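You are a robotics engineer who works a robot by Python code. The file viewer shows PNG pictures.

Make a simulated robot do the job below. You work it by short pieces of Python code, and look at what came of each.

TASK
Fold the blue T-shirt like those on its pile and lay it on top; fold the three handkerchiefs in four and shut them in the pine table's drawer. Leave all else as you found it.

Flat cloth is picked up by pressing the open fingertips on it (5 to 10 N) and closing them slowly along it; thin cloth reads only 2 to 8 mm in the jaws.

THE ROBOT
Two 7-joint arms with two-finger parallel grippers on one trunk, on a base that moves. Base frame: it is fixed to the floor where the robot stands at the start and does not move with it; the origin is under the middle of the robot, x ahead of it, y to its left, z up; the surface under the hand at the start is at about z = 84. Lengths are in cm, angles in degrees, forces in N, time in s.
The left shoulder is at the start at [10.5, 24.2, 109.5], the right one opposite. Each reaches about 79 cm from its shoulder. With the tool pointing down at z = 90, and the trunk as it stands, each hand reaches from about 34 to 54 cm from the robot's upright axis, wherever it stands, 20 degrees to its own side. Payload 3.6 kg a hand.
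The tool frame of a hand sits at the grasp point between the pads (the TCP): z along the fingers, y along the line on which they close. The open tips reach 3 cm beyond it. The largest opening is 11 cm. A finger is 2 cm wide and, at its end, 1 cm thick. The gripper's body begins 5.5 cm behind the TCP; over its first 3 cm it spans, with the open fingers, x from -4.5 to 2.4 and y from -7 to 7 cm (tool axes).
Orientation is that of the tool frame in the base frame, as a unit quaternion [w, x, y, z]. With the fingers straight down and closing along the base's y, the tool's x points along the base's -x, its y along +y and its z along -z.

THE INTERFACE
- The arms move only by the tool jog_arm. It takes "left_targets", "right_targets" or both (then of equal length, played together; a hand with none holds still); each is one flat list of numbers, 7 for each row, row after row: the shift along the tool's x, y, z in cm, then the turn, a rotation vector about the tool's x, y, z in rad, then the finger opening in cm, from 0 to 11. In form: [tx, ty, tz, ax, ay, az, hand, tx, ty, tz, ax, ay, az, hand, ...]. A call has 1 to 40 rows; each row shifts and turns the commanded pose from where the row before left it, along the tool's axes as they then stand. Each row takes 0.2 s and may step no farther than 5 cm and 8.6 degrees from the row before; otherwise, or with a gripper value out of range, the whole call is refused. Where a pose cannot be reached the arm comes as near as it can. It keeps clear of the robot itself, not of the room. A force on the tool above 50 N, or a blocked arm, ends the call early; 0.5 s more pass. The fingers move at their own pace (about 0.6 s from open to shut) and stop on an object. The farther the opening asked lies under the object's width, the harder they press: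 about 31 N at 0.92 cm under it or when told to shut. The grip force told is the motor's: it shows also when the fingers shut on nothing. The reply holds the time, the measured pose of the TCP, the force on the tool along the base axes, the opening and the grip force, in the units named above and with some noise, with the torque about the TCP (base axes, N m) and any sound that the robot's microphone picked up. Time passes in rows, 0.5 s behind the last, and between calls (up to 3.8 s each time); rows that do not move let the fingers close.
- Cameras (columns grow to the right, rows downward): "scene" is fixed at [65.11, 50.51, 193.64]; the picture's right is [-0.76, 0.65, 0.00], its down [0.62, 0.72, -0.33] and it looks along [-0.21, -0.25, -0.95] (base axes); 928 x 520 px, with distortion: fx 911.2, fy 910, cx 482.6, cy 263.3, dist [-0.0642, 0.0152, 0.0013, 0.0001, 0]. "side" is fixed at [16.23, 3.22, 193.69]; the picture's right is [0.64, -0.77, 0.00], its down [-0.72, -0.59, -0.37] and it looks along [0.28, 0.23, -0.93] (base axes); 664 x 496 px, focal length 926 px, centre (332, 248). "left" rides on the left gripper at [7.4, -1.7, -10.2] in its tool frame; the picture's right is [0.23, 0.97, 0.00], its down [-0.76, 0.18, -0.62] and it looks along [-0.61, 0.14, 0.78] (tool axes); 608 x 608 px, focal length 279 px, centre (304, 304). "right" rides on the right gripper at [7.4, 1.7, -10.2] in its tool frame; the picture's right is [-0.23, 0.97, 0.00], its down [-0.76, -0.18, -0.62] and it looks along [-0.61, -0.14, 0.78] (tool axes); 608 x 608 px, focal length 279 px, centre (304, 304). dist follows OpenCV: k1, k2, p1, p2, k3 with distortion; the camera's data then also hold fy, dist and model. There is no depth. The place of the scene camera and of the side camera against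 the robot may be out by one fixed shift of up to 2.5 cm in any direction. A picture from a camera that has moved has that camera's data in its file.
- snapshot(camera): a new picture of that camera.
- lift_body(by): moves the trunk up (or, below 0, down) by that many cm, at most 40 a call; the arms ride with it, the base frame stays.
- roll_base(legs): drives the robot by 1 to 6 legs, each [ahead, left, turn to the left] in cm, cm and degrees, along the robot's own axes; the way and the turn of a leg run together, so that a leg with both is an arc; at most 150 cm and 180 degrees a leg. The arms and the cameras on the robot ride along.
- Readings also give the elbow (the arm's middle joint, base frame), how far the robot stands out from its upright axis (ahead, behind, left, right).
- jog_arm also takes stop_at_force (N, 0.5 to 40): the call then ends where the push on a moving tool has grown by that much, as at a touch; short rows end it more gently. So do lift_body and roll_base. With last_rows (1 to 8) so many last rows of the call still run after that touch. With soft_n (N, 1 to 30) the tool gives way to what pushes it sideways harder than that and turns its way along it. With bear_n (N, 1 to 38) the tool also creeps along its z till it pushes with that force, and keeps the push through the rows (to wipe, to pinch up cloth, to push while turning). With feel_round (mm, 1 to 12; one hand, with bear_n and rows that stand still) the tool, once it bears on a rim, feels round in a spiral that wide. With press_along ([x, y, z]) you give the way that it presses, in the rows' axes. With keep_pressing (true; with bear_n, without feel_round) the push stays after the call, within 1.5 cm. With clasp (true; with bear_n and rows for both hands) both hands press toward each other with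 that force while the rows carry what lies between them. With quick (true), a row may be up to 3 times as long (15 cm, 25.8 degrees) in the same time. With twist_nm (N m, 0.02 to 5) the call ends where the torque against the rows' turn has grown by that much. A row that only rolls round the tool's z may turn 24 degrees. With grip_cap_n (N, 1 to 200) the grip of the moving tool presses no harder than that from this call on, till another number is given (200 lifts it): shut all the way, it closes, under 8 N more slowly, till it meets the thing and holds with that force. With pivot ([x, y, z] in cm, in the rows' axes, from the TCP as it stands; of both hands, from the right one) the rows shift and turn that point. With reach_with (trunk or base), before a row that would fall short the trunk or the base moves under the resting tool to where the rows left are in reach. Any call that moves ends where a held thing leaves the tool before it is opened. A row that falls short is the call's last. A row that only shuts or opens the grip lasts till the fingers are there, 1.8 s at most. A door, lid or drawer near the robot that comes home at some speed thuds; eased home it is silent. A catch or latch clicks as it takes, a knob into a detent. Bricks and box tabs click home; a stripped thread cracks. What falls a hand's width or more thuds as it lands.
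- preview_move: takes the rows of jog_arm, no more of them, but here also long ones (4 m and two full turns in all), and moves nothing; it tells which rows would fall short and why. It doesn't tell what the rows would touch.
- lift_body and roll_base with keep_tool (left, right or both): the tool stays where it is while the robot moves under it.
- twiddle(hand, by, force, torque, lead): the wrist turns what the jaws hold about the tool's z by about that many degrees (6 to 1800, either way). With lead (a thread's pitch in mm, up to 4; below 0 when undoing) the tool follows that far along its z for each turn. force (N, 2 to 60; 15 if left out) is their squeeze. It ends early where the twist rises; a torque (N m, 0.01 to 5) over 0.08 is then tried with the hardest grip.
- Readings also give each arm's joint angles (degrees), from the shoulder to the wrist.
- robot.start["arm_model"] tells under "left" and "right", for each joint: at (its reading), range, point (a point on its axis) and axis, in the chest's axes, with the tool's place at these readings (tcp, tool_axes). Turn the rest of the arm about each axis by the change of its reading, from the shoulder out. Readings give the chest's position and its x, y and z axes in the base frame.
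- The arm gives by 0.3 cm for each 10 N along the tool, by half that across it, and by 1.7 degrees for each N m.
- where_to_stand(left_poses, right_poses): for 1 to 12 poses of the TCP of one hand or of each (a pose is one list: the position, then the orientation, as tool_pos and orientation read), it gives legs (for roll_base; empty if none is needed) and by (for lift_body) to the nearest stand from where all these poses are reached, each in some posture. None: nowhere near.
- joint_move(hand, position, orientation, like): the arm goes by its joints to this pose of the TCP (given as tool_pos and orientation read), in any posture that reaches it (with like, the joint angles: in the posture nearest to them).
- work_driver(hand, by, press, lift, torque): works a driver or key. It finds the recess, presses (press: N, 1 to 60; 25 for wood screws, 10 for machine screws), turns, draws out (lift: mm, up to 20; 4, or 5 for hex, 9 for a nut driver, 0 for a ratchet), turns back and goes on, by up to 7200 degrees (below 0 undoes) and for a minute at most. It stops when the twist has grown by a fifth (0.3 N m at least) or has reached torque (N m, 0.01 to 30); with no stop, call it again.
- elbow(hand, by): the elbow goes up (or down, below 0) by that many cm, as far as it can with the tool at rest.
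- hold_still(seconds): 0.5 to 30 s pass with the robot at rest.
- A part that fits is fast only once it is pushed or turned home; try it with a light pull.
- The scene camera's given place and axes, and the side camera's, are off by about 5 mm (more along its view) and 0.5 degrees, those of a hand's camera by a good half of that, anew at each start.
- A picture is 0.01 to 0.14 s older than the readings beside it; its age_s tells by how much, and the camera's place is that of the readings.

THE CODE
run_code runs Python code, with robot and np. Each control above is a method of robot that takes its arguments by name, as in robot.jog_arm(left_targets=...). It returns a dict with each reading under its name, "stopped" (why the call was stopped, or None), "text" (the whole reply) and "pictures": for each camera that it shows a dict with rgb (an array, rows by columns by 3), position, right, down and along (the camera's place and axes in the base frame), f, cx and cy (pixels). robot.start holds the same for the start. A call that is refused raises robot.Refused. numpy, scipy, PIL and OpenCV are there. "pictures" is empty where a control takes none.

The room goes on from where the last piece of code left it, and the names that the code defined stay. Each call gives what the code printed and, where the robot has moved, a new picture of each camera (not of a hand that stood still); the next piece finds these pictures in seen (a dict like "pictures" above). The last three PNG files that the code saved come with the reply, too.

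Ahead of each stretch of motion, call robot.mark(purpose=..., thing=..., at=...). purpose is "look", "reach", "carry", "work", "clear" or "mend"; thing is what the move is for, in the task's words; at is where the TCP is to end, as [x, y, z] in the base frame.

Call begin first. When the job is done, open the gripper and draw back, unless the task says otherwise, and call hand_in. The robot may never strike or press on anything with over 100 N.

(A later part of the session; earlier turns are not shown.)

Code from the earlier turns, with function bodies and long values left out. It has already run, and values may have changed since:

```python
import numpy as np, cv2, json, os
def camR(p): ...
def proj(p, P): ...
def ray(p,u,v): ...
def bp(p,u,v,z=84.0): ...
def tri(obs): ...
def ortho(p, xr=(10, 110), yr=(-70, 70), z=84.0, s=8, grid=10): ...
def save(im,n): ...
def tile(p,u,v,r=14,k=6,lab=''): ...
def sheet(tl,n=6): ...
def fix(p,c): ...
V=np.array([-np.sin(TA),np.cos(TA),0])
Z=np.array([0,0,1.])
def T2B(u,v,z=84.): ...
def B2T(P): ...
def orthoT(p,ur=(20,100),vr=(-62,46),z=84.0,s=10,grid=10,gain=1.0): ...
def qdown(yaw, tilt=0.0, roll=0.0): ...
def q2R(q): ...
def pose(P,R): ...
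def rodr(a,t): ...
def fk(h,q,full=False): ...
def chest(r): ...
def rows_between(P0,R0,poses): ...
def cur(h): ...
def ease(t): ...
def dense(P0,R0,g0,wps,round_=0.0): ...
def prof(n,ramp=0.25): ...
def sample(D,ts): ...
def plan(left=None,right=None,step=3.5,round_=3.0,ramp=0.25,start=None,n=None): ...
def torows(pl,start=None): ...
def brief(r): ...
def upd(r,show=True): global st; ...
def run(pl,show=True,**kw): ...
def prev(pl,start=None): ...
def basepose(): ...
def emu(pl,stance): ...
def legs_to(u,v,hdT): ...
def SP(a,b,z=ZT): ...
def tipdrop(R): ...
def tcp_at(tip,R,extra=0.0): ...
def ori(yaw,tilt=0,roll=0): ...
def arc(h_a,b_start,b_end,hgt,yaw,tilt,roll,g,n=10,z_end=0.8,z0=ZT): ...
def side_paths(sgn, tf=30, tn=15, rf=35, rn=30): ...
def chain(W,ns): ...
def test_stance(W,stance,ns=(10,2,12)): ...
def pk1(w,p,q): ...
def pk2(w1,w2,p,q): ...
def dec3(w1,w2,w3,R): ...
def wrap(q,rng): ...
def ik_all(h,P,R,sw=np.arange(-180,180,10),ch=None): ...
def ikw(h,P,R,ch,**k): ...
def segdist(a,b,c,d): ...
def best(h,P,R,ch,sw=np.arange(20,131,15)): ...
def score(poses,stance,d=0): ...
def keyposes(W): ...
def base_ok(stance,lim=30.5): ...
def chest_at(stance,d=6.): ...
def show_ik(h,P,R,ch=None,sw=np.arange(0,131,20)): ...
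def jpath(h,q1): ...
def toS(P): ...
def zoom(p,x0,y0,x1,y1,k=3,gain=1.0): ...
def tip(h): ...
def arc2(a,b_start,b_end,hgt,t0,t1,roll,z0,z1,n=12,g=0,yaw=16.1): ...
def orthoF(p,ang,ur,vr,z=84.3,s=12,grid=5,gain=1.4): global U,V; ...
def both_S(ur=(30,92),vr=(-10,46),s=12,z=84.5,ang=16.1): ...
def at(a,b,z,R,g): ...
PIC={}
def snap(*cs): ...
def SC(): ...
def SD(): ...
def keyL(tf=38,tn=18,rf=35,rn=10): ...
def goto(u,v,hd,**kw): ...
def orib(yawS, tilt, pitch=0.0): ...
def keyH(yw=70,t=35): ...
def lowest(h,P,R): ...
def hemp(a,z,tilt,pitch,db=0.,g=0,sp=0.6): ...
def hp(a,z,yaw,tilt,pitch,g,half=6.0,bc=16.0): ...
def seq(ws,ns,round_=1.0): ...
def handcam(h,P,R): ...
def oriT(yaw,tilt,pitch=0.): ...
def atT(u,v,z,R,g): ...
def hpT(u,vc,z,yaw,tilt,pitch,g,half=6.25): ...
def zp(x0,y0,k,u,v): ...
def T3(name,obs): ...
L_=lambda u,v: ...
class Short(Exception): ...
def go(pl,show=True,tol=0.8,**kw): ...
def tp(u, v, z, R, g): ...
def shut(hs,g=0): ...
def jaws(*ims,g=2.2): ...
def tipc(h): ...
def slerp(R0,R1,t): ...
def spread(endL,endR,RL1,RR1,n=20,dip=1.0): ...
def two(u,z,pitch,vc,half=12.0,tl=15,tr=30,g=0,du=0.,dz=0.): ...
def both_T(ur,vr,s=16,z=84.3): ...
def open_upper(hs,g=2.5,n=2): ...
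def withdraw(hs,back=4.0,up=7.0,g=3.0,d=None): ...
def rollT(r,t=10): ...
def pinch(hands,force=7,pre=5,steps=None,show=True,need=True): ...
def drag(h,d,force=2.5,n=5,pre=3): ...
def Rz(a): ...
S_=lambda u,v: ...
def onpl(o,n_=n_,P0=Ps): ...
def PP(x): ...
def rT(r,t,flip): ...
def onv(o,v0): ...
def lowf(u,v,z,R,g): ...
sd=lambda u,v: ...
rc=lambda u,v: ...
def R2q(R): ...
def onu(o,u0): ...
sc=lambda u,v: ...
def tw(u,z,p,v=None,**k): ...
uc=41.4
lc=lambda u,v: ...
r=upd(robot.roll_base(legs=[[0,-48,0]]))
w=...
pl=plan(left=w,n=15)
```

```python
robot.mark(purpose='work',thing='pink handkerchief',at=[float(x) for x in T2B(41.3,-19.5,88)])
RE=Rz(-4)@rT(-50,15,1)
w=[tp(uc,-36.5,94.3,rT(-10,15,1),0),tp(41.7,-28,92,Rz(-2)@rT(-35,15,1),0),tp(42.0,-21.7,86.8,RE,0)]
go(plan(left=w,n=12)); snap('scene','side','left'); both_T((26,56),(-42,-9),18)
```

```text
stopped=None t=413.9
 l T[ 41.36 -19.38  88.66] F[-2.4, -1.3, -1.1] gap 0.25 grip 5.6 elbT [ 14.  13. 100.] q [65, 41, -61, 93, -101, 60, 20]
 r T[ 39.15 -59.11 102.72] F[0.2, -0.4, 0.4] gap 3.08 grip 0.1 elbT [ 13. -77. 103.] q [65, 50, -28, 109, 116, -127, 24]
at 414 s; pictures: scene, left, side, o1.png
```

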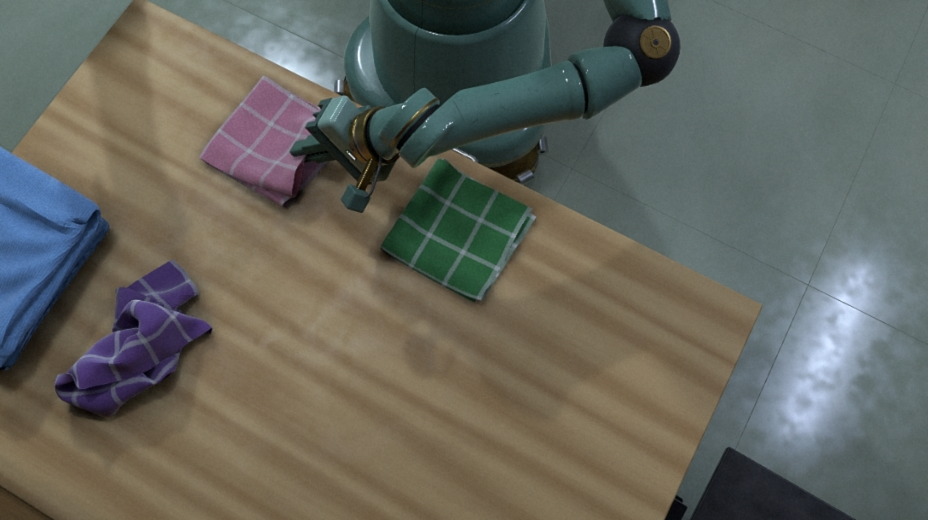

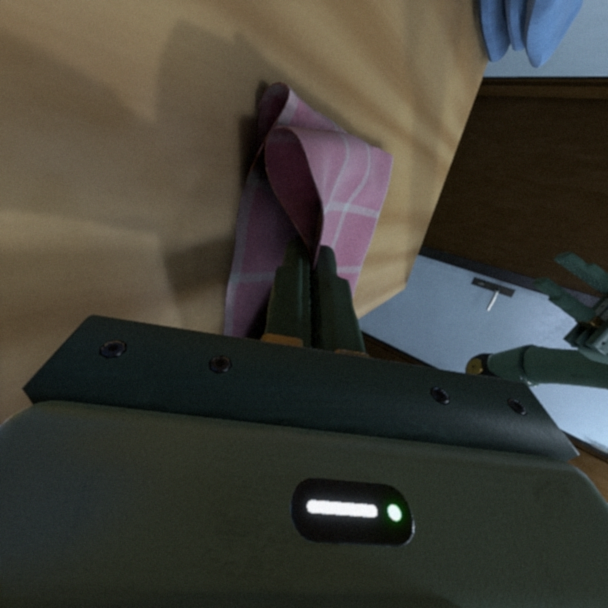

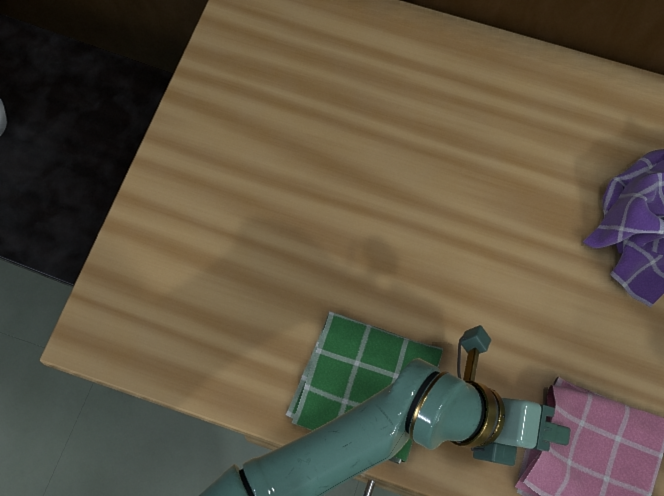

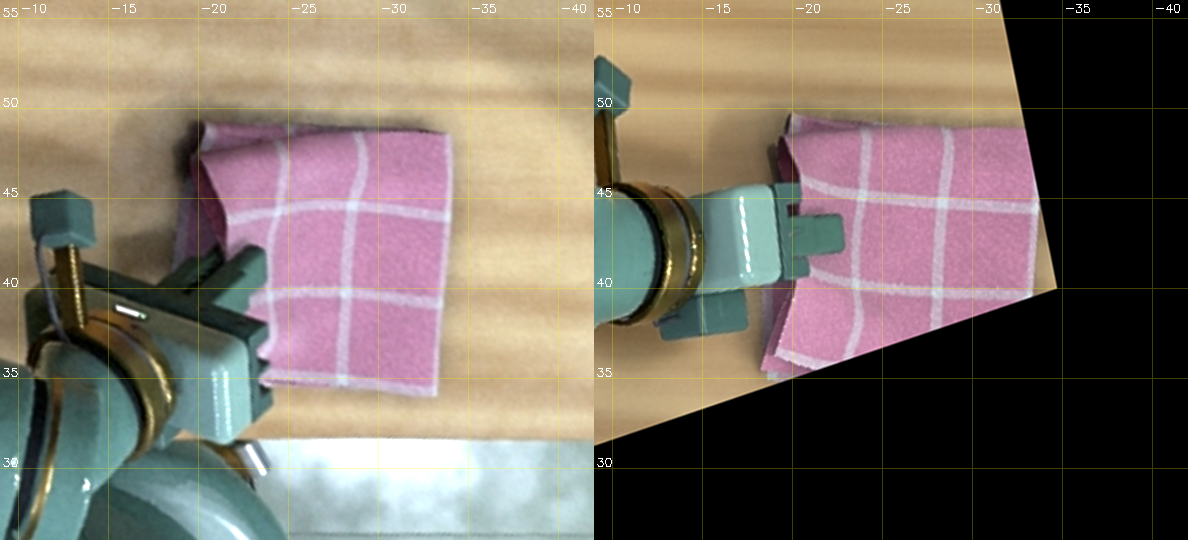

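```python
go(plan(left=[tp(42.0,-21.6,86.1,RE,0)],n=2),show=False)
robot.mark(purpose='clear',thing='pink handkerchief',at=[float(x) for x in T2B(44,-10,103)])
go(open_upper(['left']),show=False)
P,R=cur('left')
go(plan(left=[(P+V*3.5+Z*0.3,R,3),(P+V*5.5+Z*4,R,3),tp(44,-11,101,R,4)],n=9,round_=1.5)); snap('scene','side','right','left'); both_T((28,90),(-40,14),11)
```

```text
stopped=None t=417.7
 l T[ 43.35  -8.72 102.86] F[-2.4, -1.2, -1.2] gap 3.92 grip 0.0 elbT [ 14.  17. 107.] q [80, 51, -55, 87, -91, 82, 7]
 r T[ 39.14 -59.1  102.71] F[0.5, -0.4, 0.4] gap 3.08 grip 0.0 elbT [ 13. -77. 103.] q [65, 50, -28, 109, 116, -127, 24]
at 418 s; pictures: scene, left, side, o1.png
```

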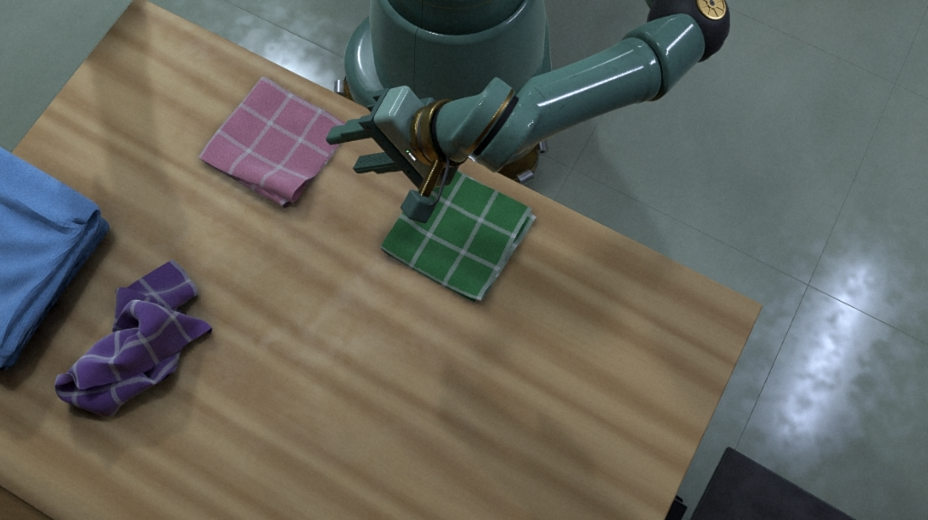

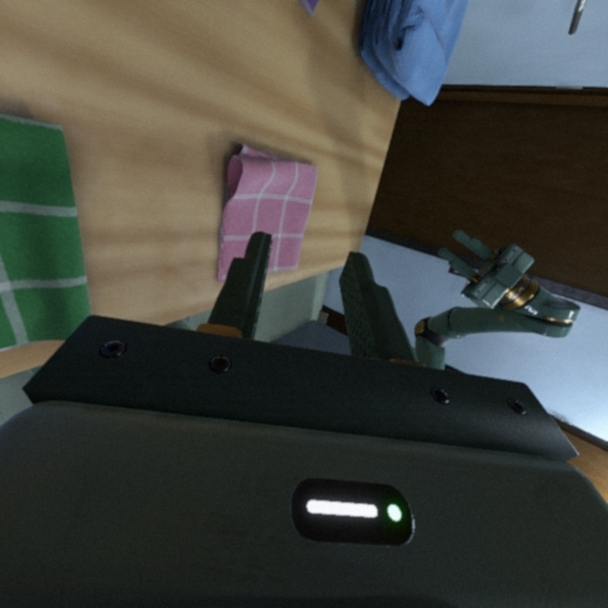

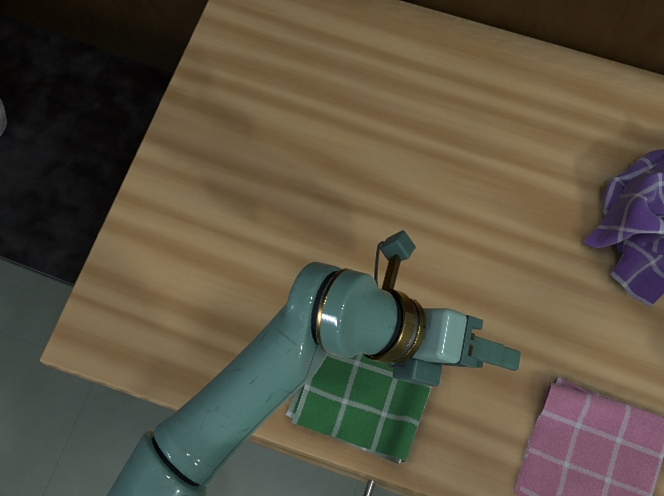

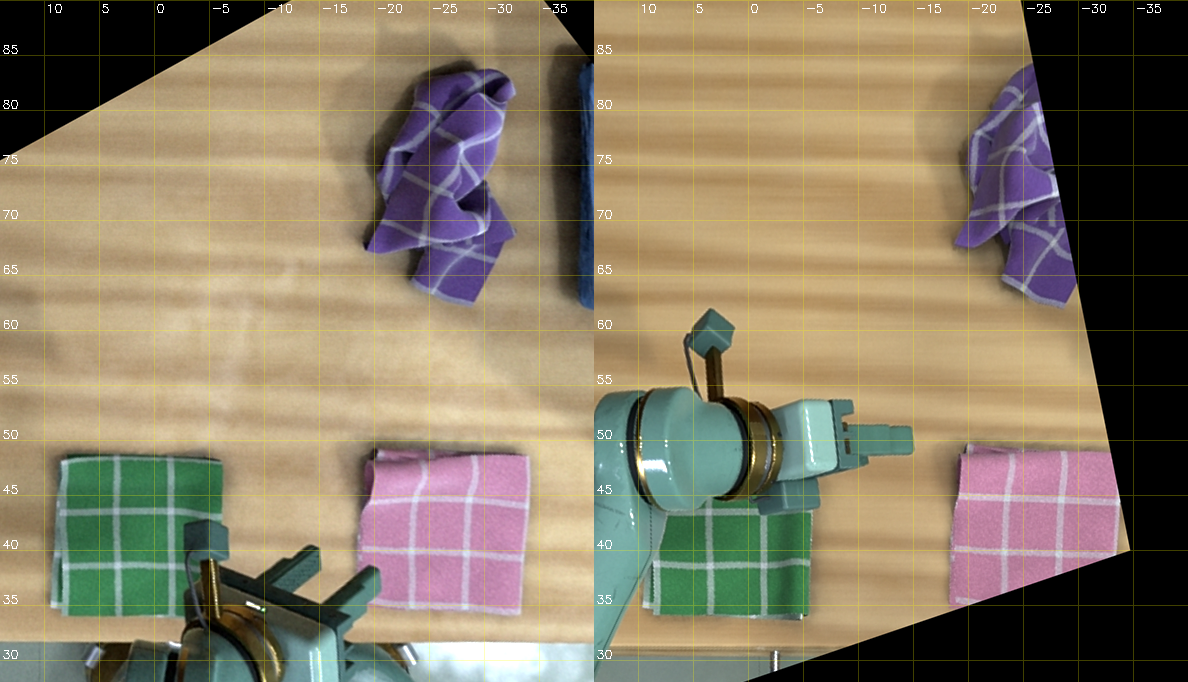

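```python
save(np.hstack([zoom(SC(),45,250,225,430,5,1.9),zoom(SD(),564,135,664,315,5,1.6)]),'o1.png')
save(zoom(PIC['right'],255,285,355,365,8,2.0),'o2.png')
```

```text
at 418 s; pictures: o1.png, o2.png
```

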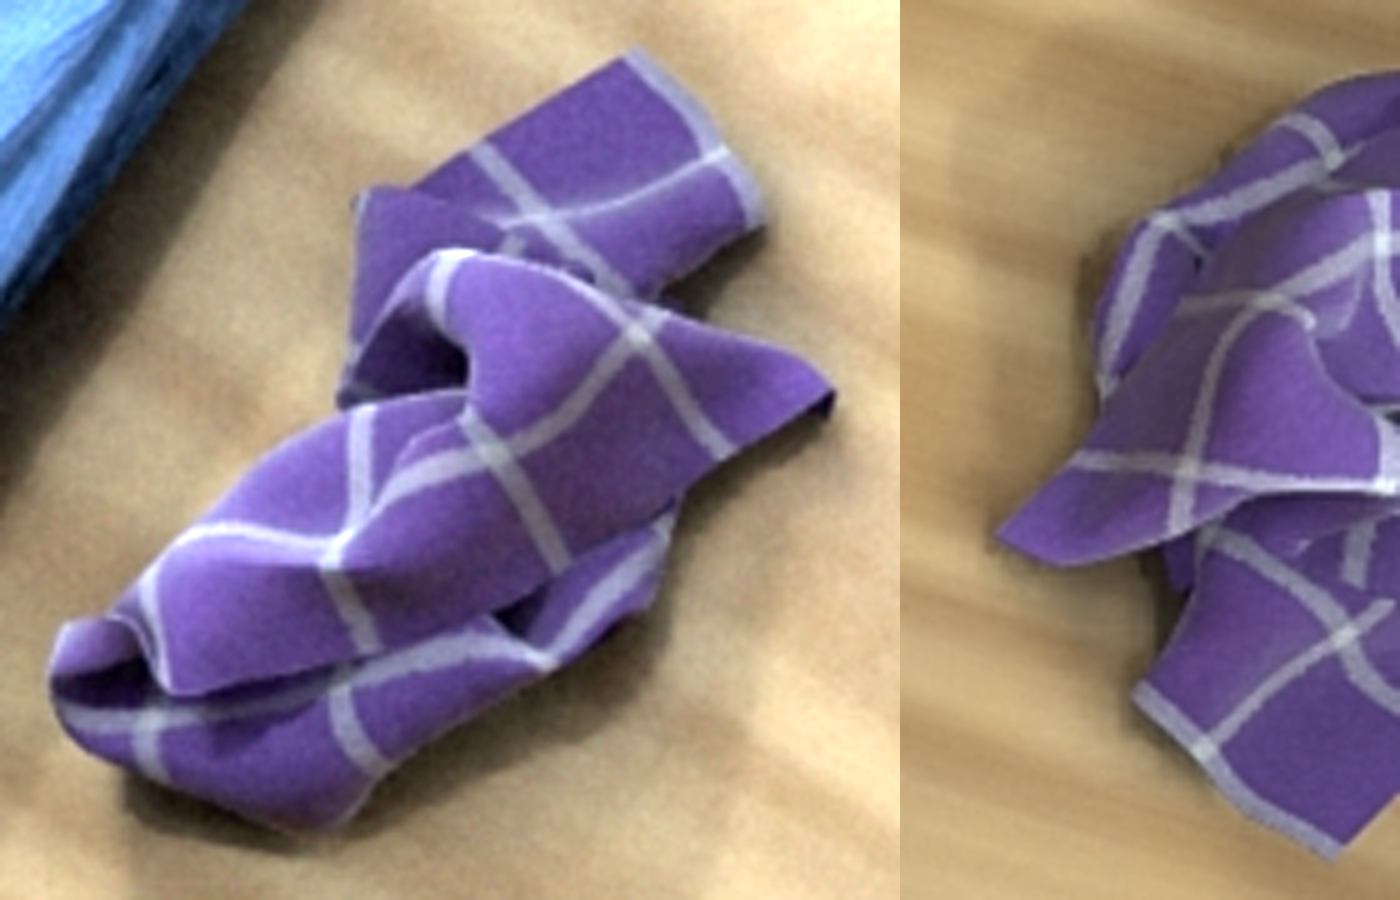

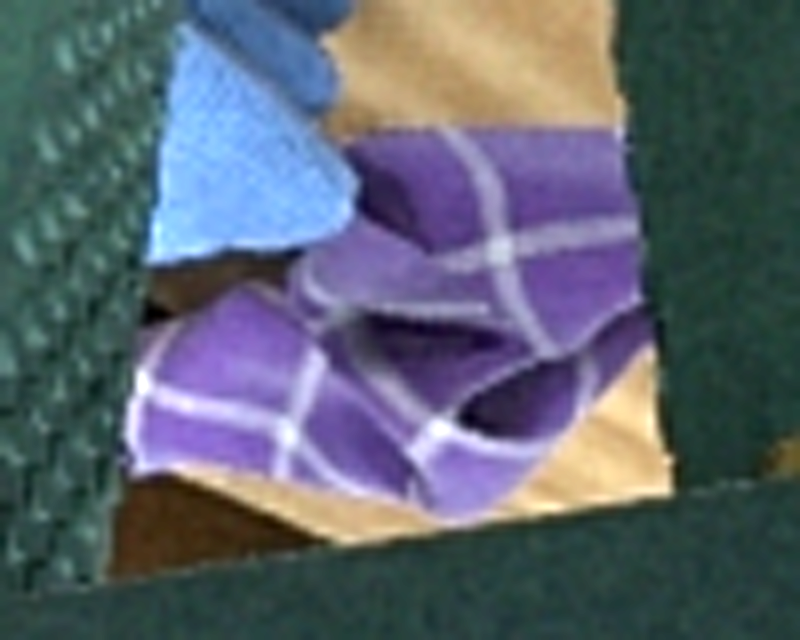

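```python
sc=lambda u,v:(SC(),)+zp(45,250,5,u,v); sd=lambda u,v:(SD(),)+zp(564,135,5,u-900,v)
T3('tip',[sc(828,420),sd(995,538)]); T3('tip2',[sc(835,392),sd(1010,550)]); T3('near v1',[sc(795,353),sd(1062,568)])
T3('near line1',[sc(660,313),sd(1178,535)]); T3('cross',[sc(638,335),sd(1188,470)]); T3('far line1',[sc(728,455),sd(1073,458)])
T3('far line2',[sc(562,572),sd(1178,310)]); T3('peak',[sc(440,262),sd(1390,485)])
T3('flat corner',[sc(635,47),sd(1335,862)]); T3('flat line',[sc(725,150),sd(1203,752)]); T3('flat end',[sc(765,225),sd(1133,692)]); T3('flat cross',[sc(540,218),sd(1345,635)])
```

```text
tip [ 67.9 -18.9  84. ] [0.12 0.12]
tip2 [ 67.4 -19.1  84.6] [0.06 0.06]
near v1 [ 67.1 -20.4  85.1] [0.07 0.07]
near line1 [ 67.9 -22.7  87.3] [0.15 0.15]
cross [ 68.8 -22.2  89.1] [0.07 0.07]
far line1 [ 70.  -20.   85.5] [0.09 0.09]
far line2 [ 74.4 -21.5  86.5] [0.11 0.11]
peak [ 69.6 -26.9  90. ] [0.22 0.22]
flat corner [ 62.1 -28.9  84.1] [0.1 0.1]
flat line [ 63.5 -24.9  85. ] [0.02 0.02]
flat end [ 64.6 -22.9  84.8] [0.03 0.03]
flat cross [ 67.3 -27.5  86. ] [0.1 0.1]
at 418 s; pictures: none, as the robot has not moved
```

```python
RP=oriT(-78,40); G=atT(68.2,-20.5,84.9,RP,4.0); print(lowest('left',*G[:2]))
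for stn in [(0,-22,0),(3,-22,0),(3,-16,0),(5,-22,0),(2,-28,0),(3,-12,0)]:
    print(stn,base_ok(stn),score([{'left':G[:2]},{'left':tp(64,-21,126,oriT(-80,30,20),0)[:2]}],stn,-4))
show_ik('left',G[0],RP,chest_at((3,-20,0),-4))
```

```text
(np.float64(90.4), np.float64(88.4), np.float64(97.3))
(0, -22, 0) True (np.float64(31.4), 99)
(3, -22, 0) True (np.float64(28.9), 99)
(3, -16, 0) True (np.float64(29.7), 99)
(5, -22, 0) True (np.float64(27.4), 99)
(2, -28, 0) True (np.float64(25.9), 99)
(3, -12, 0) True (np.float64(22.1), 99)
  left 40 [109, 6, -139, 56, -14, 43, 91] m 8 elb [ 43.   6. 116.]
  left 60 [102, 12, -120, 56, 160, -47, -51] m 4 elb [ 43.   8. 113.]
  left 60 [102, 12, -120, 56, -44, 47, 105] m 27 elb [ 43.   8. 113.]
  left 80 [94, 15, -100, 56, 138, -55, -39] m 26 elb [ 42.   9. 109.]
  left 80 [94, 15, -100, 56, -71, 55, 112] m 38 elb [ 42.   9. 109.]
  left 100 [84, 15, -80, 56, 120, -65, -31] m 38 elb [ 41.   9. 105.]
  left 100 [84, 15, -80, 56, -95, 65, 114] m 38 elb [ 41.   9. 105.]
  left 120 [76, 12, -60, 56, 106, -77, -26] m 35 elb [ 40.   8. 102.]
  left 120 [76, 12, -60, 56, -117, 77, 111] m 35 elb [ 40.   8. 102.]
at 418 s; pictures: none, as the robot has not moved
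```

```python
robot.mark(purpose='reach',thing='purple handkerchief',at=[float(x) for x in G[0]])
goto(0,-22,0)
pre=tp(67.2,-15.5,94,RP,4)
r=upd(robot.joint_move(hand='left',position=[float(x) for x in pre[0]],orientation=R2q(RP),like=[94,22,-90,68,130,-62,-30]))
snap('scene','side','left'); save(zoom(PIC['left'],150,60,460,380,3,2.0),'o2.png')
```

```text
base [ -0.3 -22.3   0. ] -0.5 None
stopped=None t=425.2
 l T[ 66.78 -13.64  96.28] F[-2.0, -0.9, -0.9] gap 3.92 grip 0.1 elbT [ 39.  12. 111.] q [96, 25, -83, 58, 134, -75, -31]
 r T[ 53.88 -52.08 102.74] F[0.2, -0.5, 0.4] gap 3.08 grip 0.1 elbT [ 27. -70. 103.] q [65, 50, -28, 109, 116, -127, 24]
at 425 s; pictures: scene, right, left, side, o2.png
```

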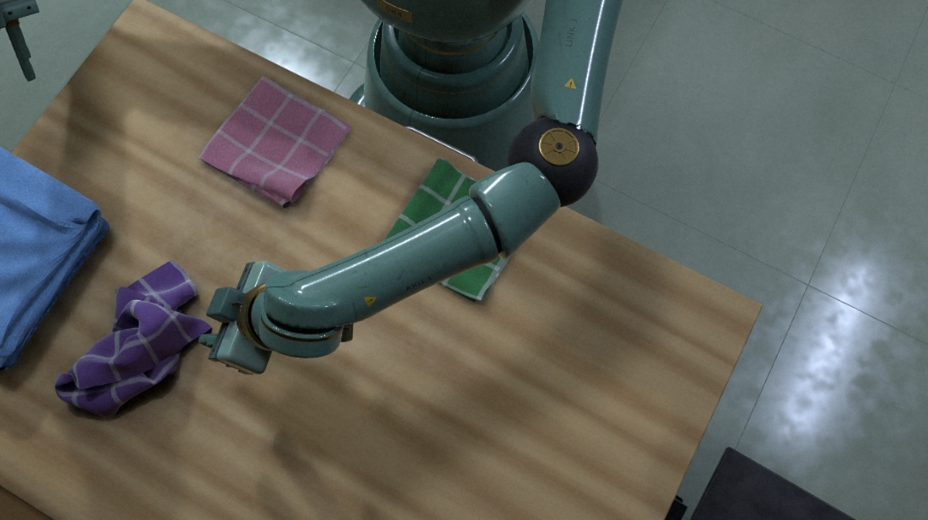

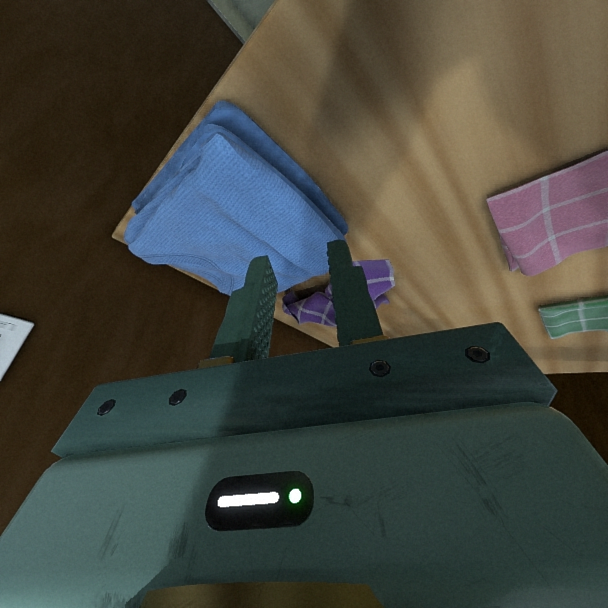

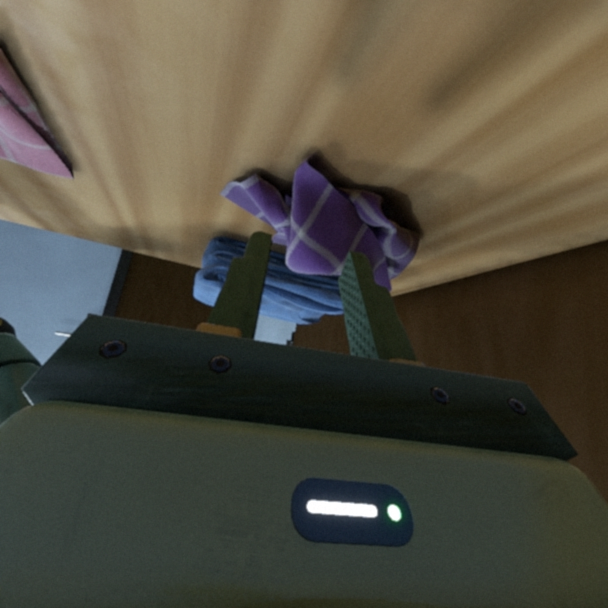

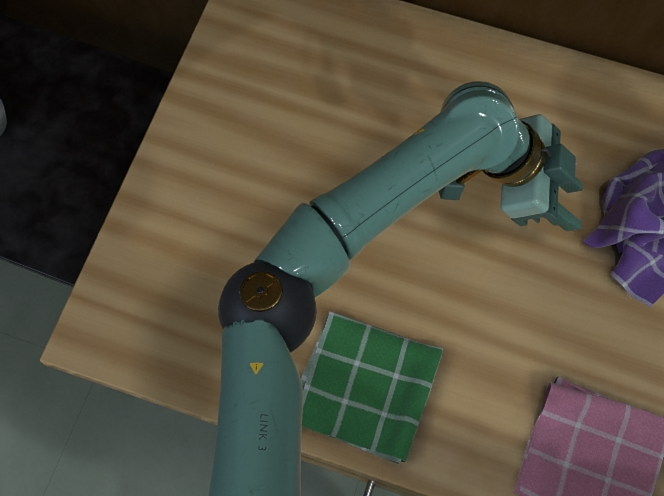

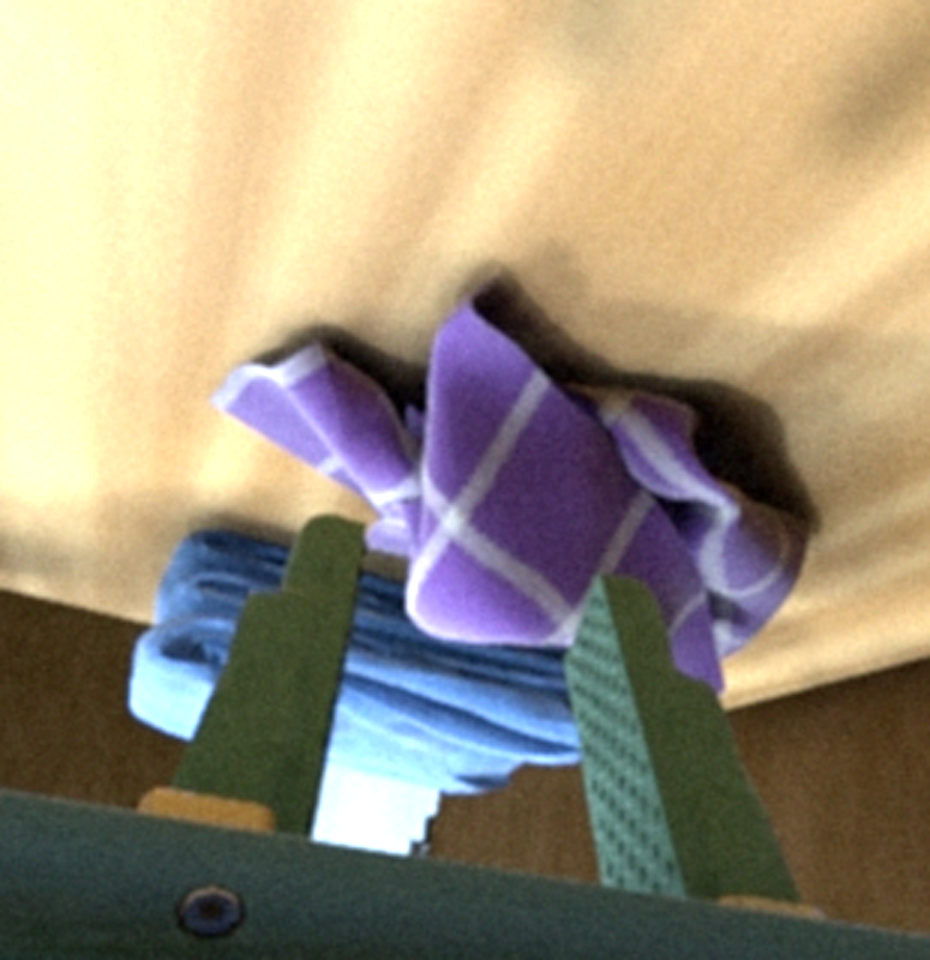

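```python
lc=lambda u,v:(PIC['left'],)+zp(150,60,3,u,v)
T3('fold',[sd(1000,540),lc(470,303)]); T3('far1',[sd(1073,458),lc(543,378)]); T3('cross',[sd(1188,470),lc(453,518)]); T3('near v1',[sd(1062,568),lc(434,345)])
RP=oriT(-55,35); G=atT(68.2,-20.9,85.0,RP,4.4)
robot.mark(purpose='reach',thing='purple handkerchief',at=[float(x) for x in G[0]])
RW=oriT(90,60)
pl=plan(left=[(G[0]-RP[:,2]*3.5+Z*0.5,RP,4.4),G],right=[tp(50.5,-40,104,RW,3.5)],n=11,round_=1.5)
go(pl); snap('scene','side','left'); save(zoom(PIC['left'],195,160,415,380,4,2.0),'o2.png')
```

```text
fold [ 67.3 -18.8  85.3] [0.03 0.03]
far1 [ 70.  -20.   85.5] [0.01 0.01]
cross [ 68.8 -22.2  89. ] [0.02 0.02]
near v1 [ 67.  -20.4  85.5] [0.06 0.06]
stopped=None t=427.8
 l T[ 67.17 -19.45  87.9 ] F[-2.0, -0.6, -1.2] gap 4.21 grip 0.2 elbT [ 40.   8. 109.] q [95, 18, -98, 63, 109, -51, 2]
 r T[ 50.5  -42.64 105.55] F[0.2, -1.1, 0.8] gap 3.37 grip 0.0 elbT [ 28. -65.  97.] q [56, 38, -14, 99, 145, -117, -6]
at 428 s; pictures: scene, right, left, side, o2.png
```

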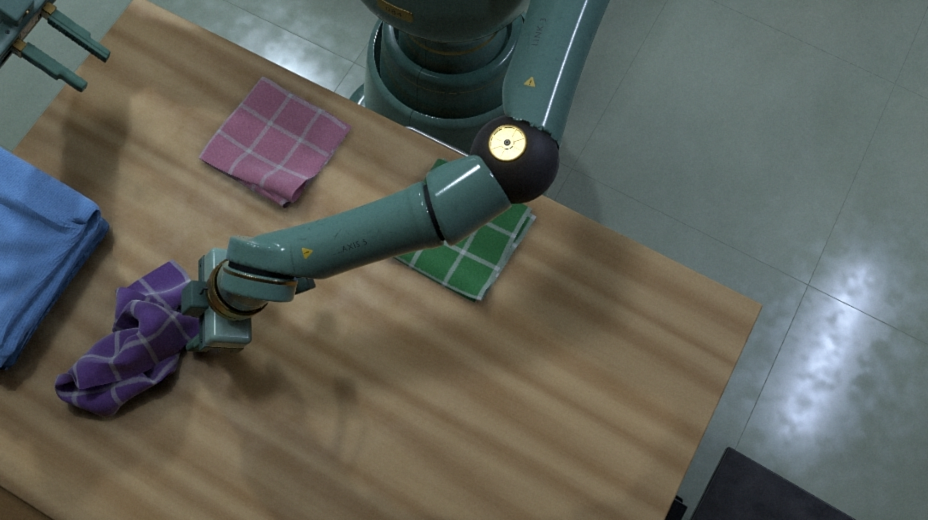

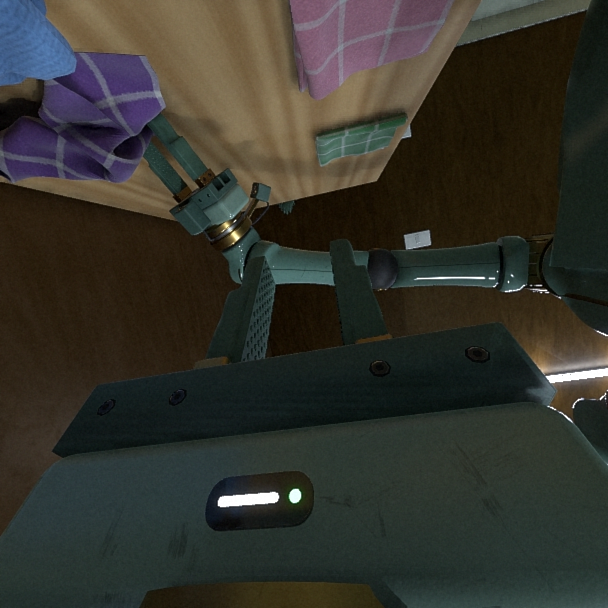

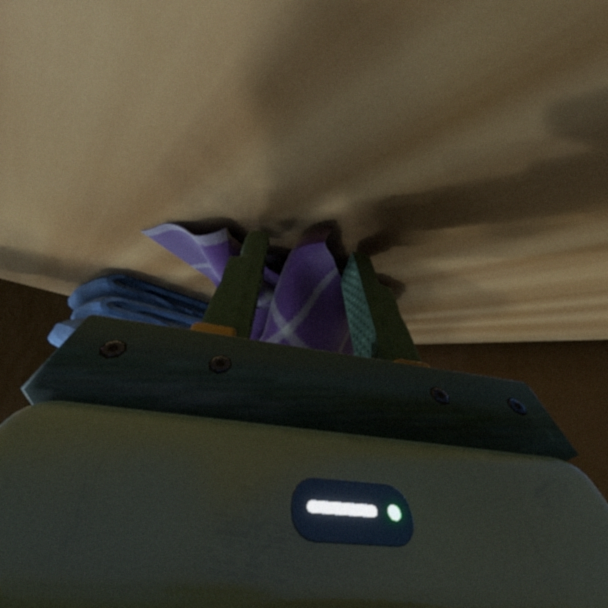

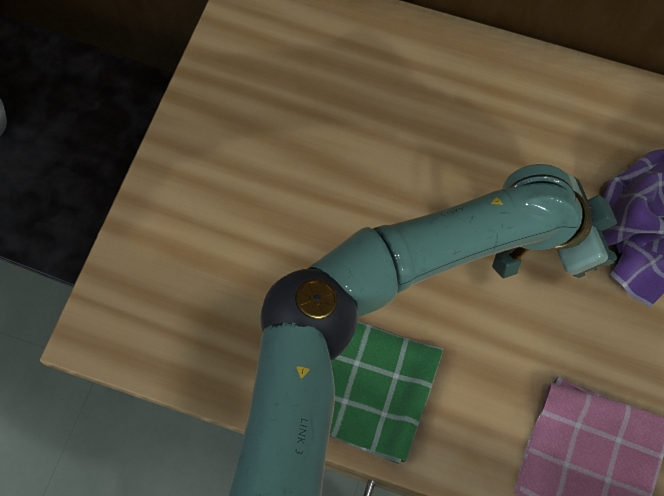

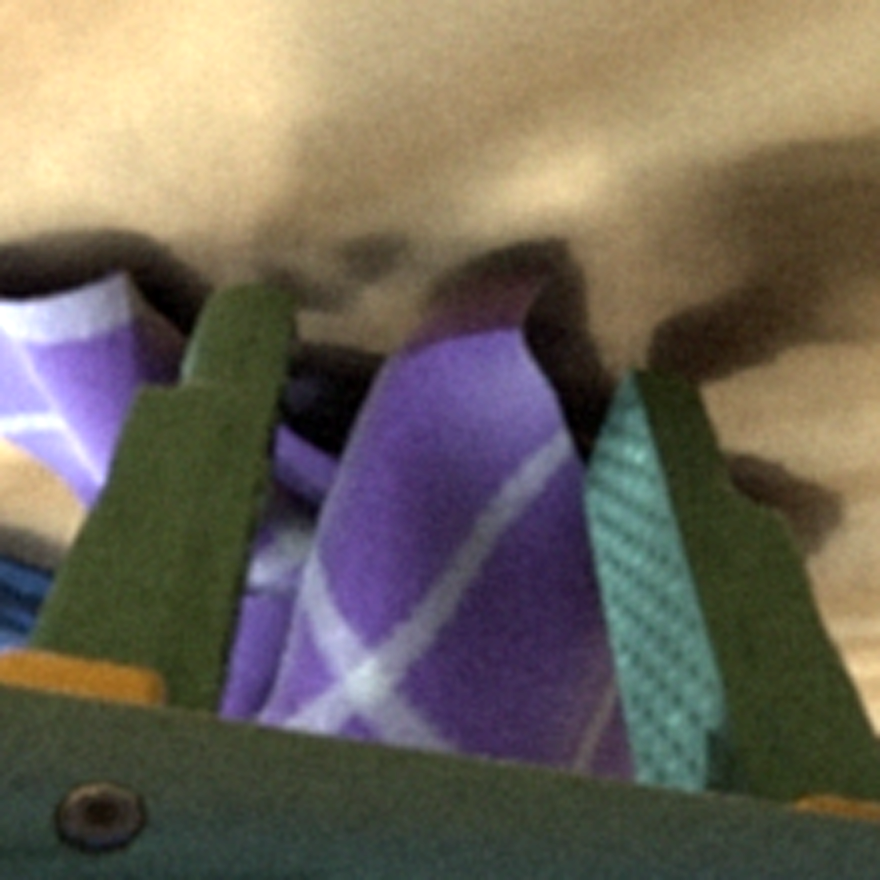

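```python
P,R=cur('left')
go({'left':[(P,R,3.0),(P,R,1.5),(P,R,0)]},show=False); r=shut(['left'])
if r['left_finger_gap']<0.08: raise Short('empty')
robot.mark(purpose='carry',thing='purple handkerchief',at=[float(x) for x in T2B(42,28,130)])
P,R=cur('left')
go(plan(left=[(P+Z*12-V*1,R,0)],n=6)); snap('scene','left','right','side')
save(np.hstack([zoom(PIC['left'],215,160,415,360,4,2.2),zoom(PIC['right'],20,100,220,300,4,1.8)]),'o1.png')
```

```text
stopped=None t=434.3
 l T[ 67.17 -19.45  87.88] F[-1.9, -0.6, -0.7] gap 0.22 grip 31.1 elbT [ 40.   8. 109.] q [94, 17, -98, 63, 109, -51, 2]
 r T[ 50.52 -42.59 105.49] F[0.2, -1.0, 1.2] gap 3.37 grip 0.0 elbT [ 28. -65.  97.] q [56, 37, -14, 99, 145, -117, -6]
stopped=None t=435.9
 l T[ 67.13 -20.51  99.93] F[-1.8, -0.7, -1.4] gap 0.22 grip 30.8 elbT [ 40.   8. 116.] q [106, 18, -95, 66, 118, -64, 9]
 r T[ 50.52 -42.58 105.48] F[-0.1, -1.2, 1.1] gap 3.37 grip 0.1 elbT [ 28. -65.  98.] q [56, 37, -14, 98, 145, -117, -6]
at 436 s; pictures: scene, left, side, o1.png
```

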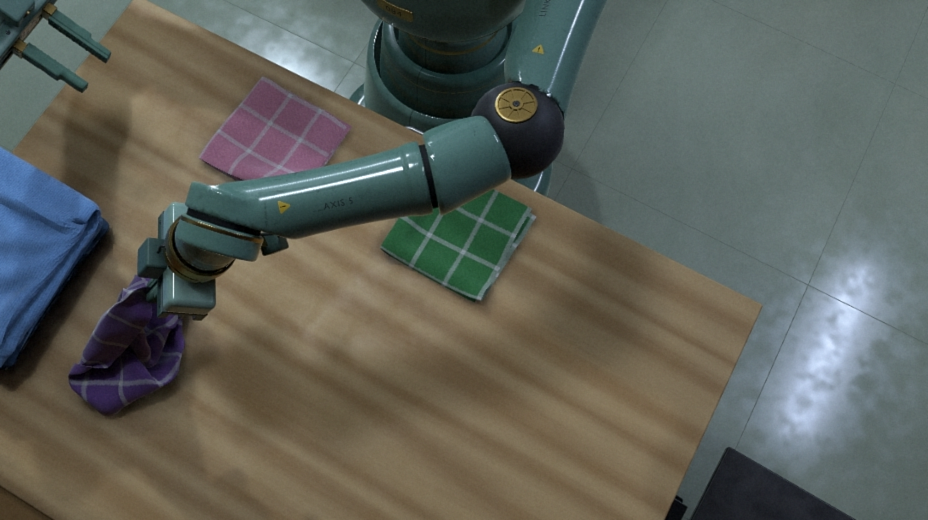

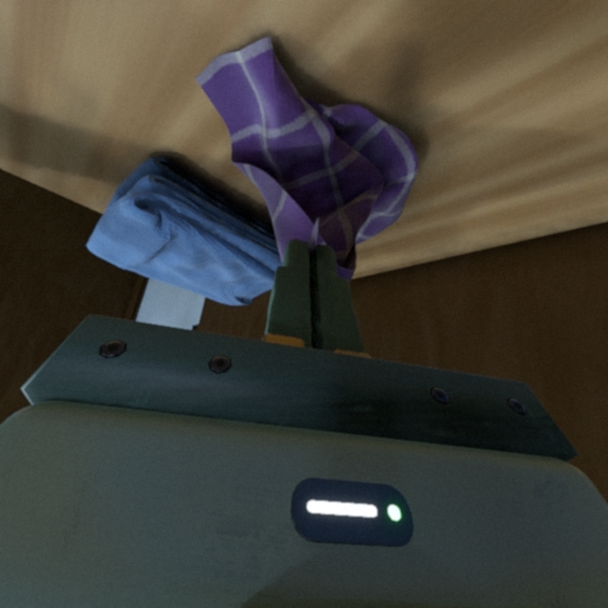

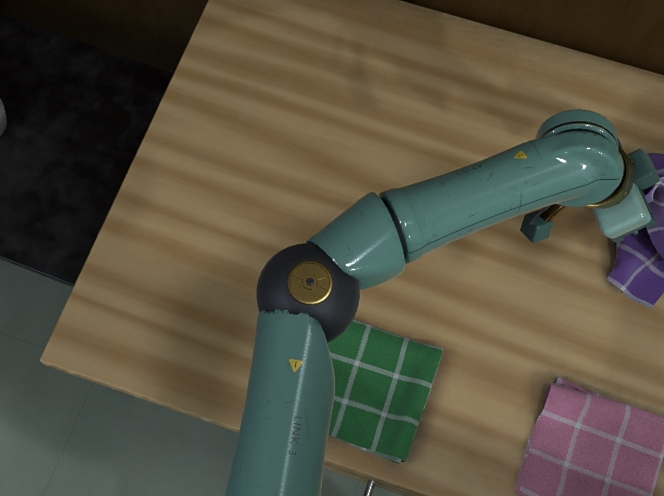

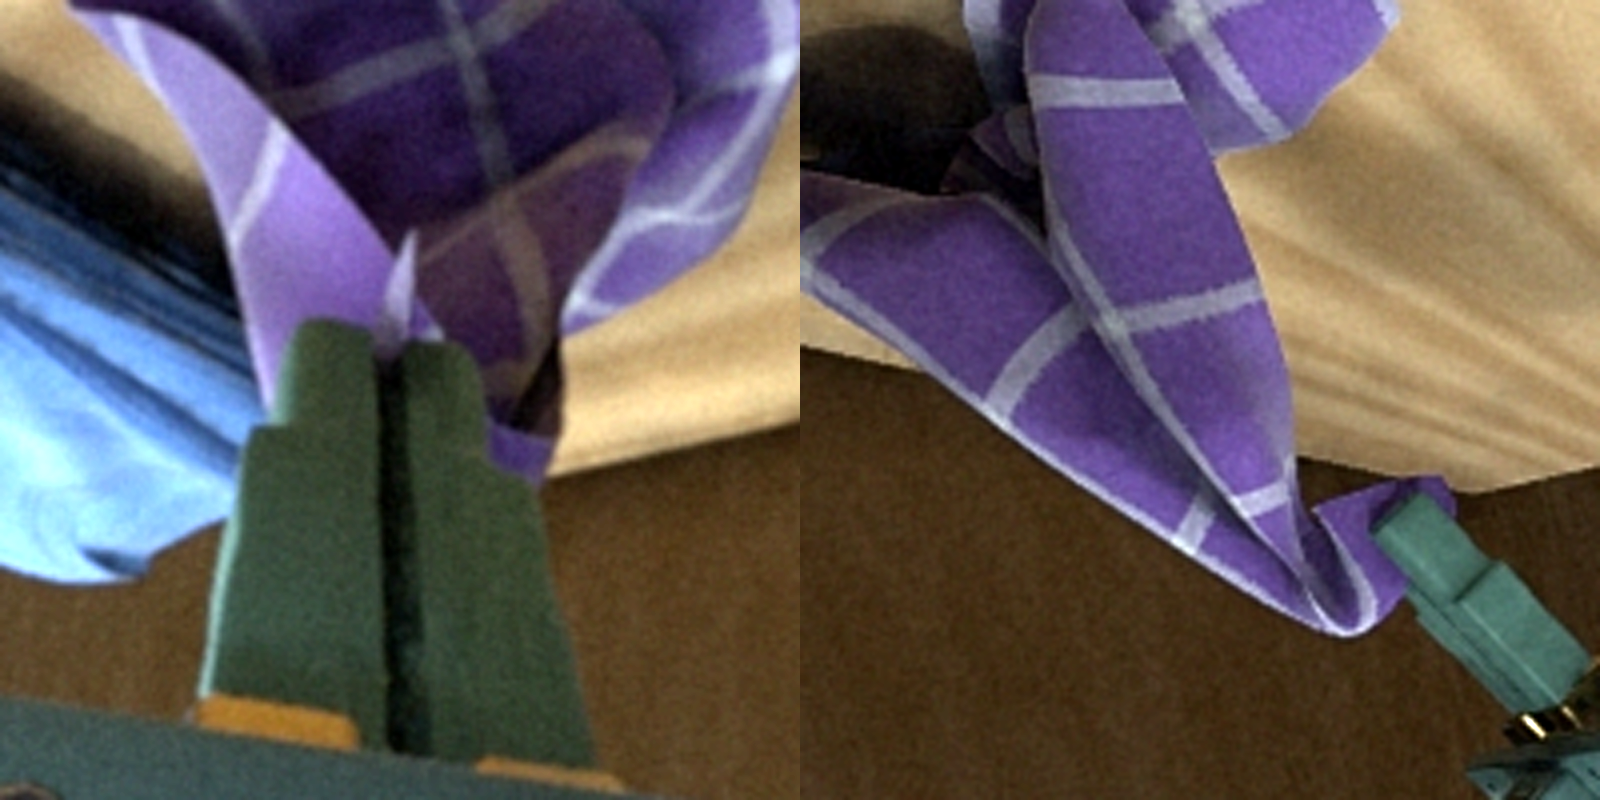

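```python
RHL=oriT(-90,15,15)
wl=[tp(66,-22.5,112,oriT(-65,30,12),0),tp(62,-21,126,oriT(-80,22,20),0),tp(50.5,-13,129,RHL,0)]
pl=plan(left=wl,n=16); print(prev(pl))
go(pl,show=False); goto(-8.8,18.5,0); robot.hold_still(seconds=1.0); snap('scene','side','left','right')
save(np.hstack([zoom(PIC['left'],0,0,608,608,1,1.5),zoom(PIC['right'],0,0,608,608,1,1.8)]),'o3.png')
```

```text
every row is in reach
base [-8.6 18.   0. ] -0.4 None
at 445 s; pictures: scene, right, left, side, o3.png
```

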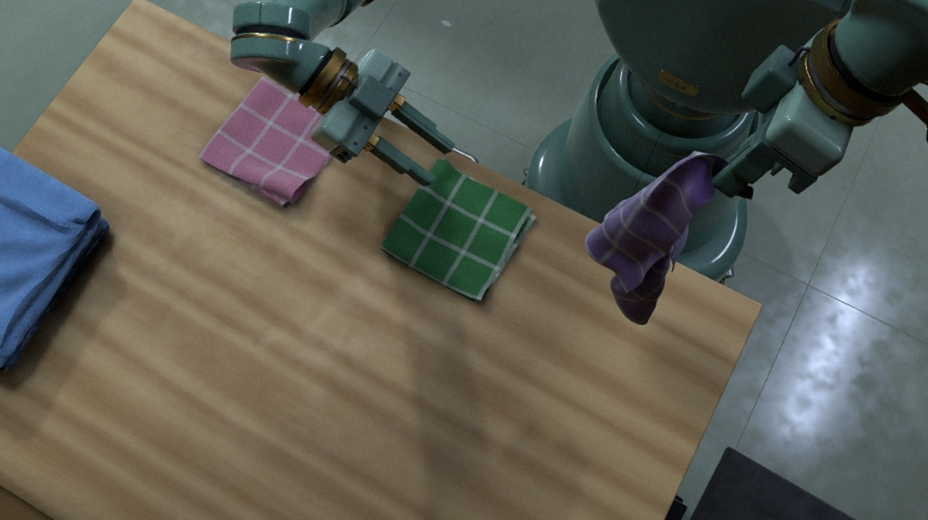

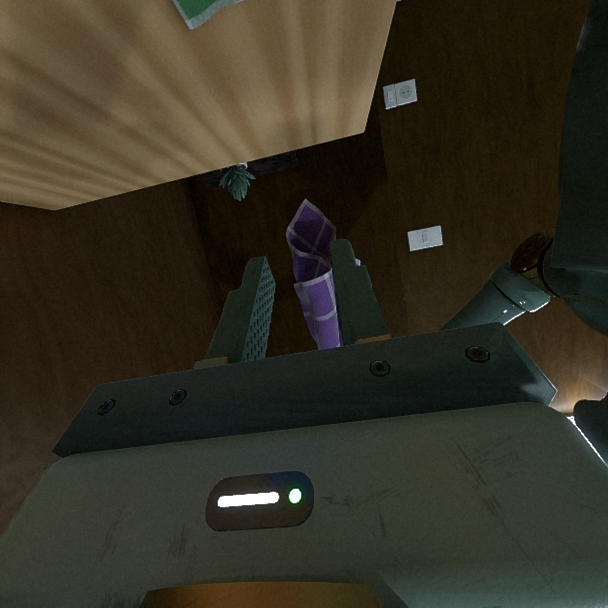

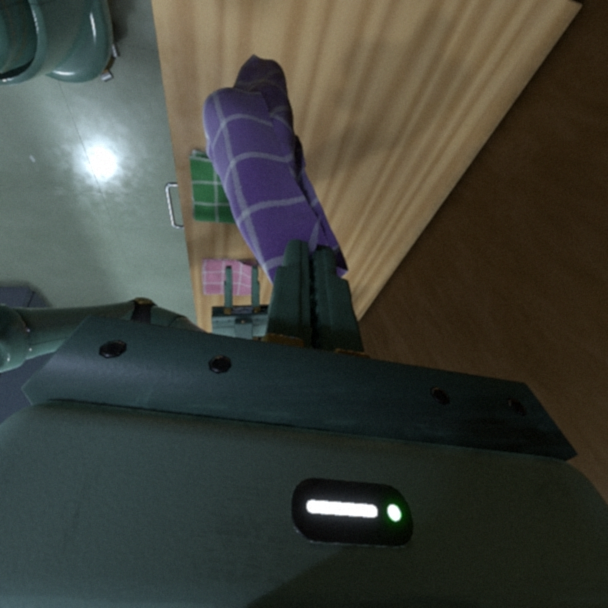

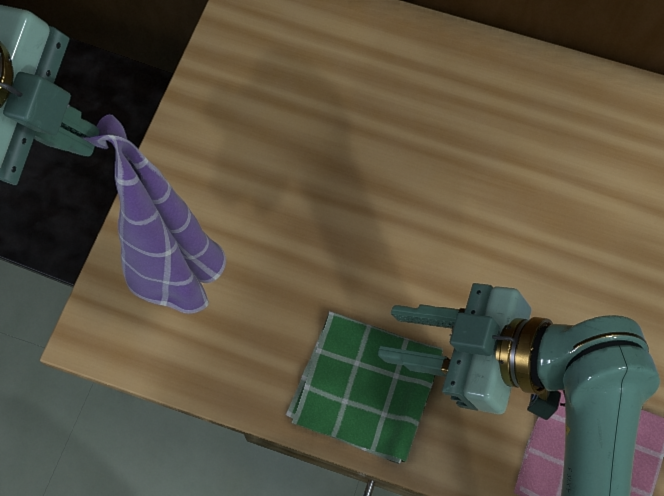

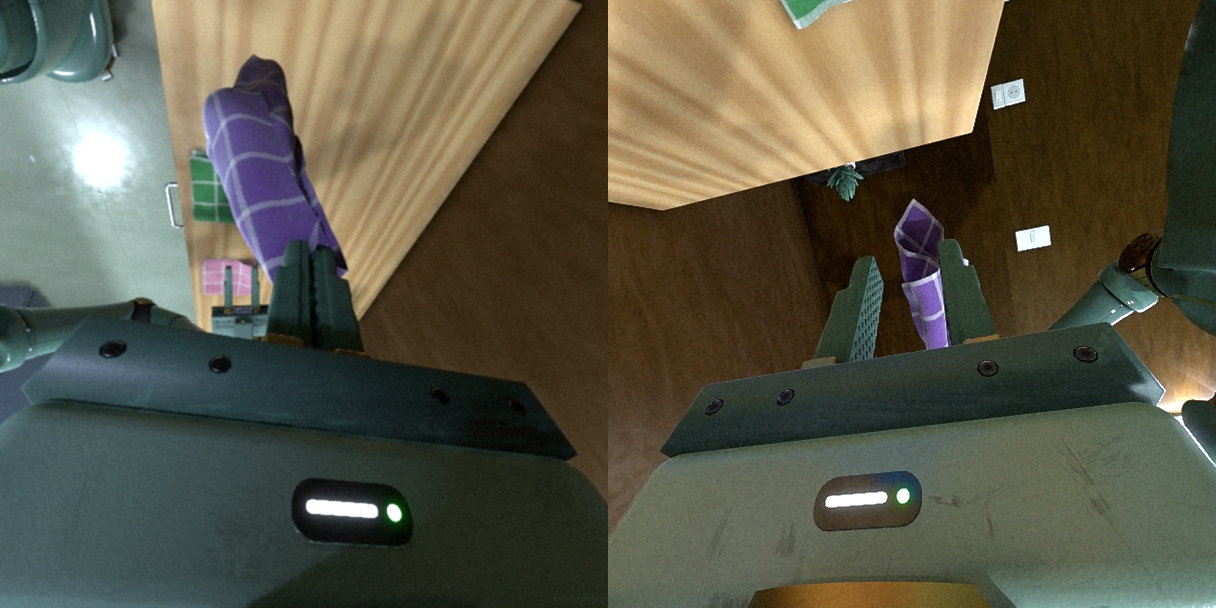

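```python
snap('scene','side','left','right')
save(np.hstack([zoom(SC(),570,140,760,340,4,2.5),zoom(SD(),80,110,250,310,4,1.5)]),'o1.png')
save(np.hstack([zoom(PIC['left'],190,45,360,295,4,2.0),zoom(PIC['right'],265,190,375,356,6,2.2)[:1000] if False else cv2.resize(zoom(PIC['right'],265,190,375,356,6,2.2),(660,1000))]),'o2.png')
```

```text
at 445 s; pictures: o1.png, o2.png
```

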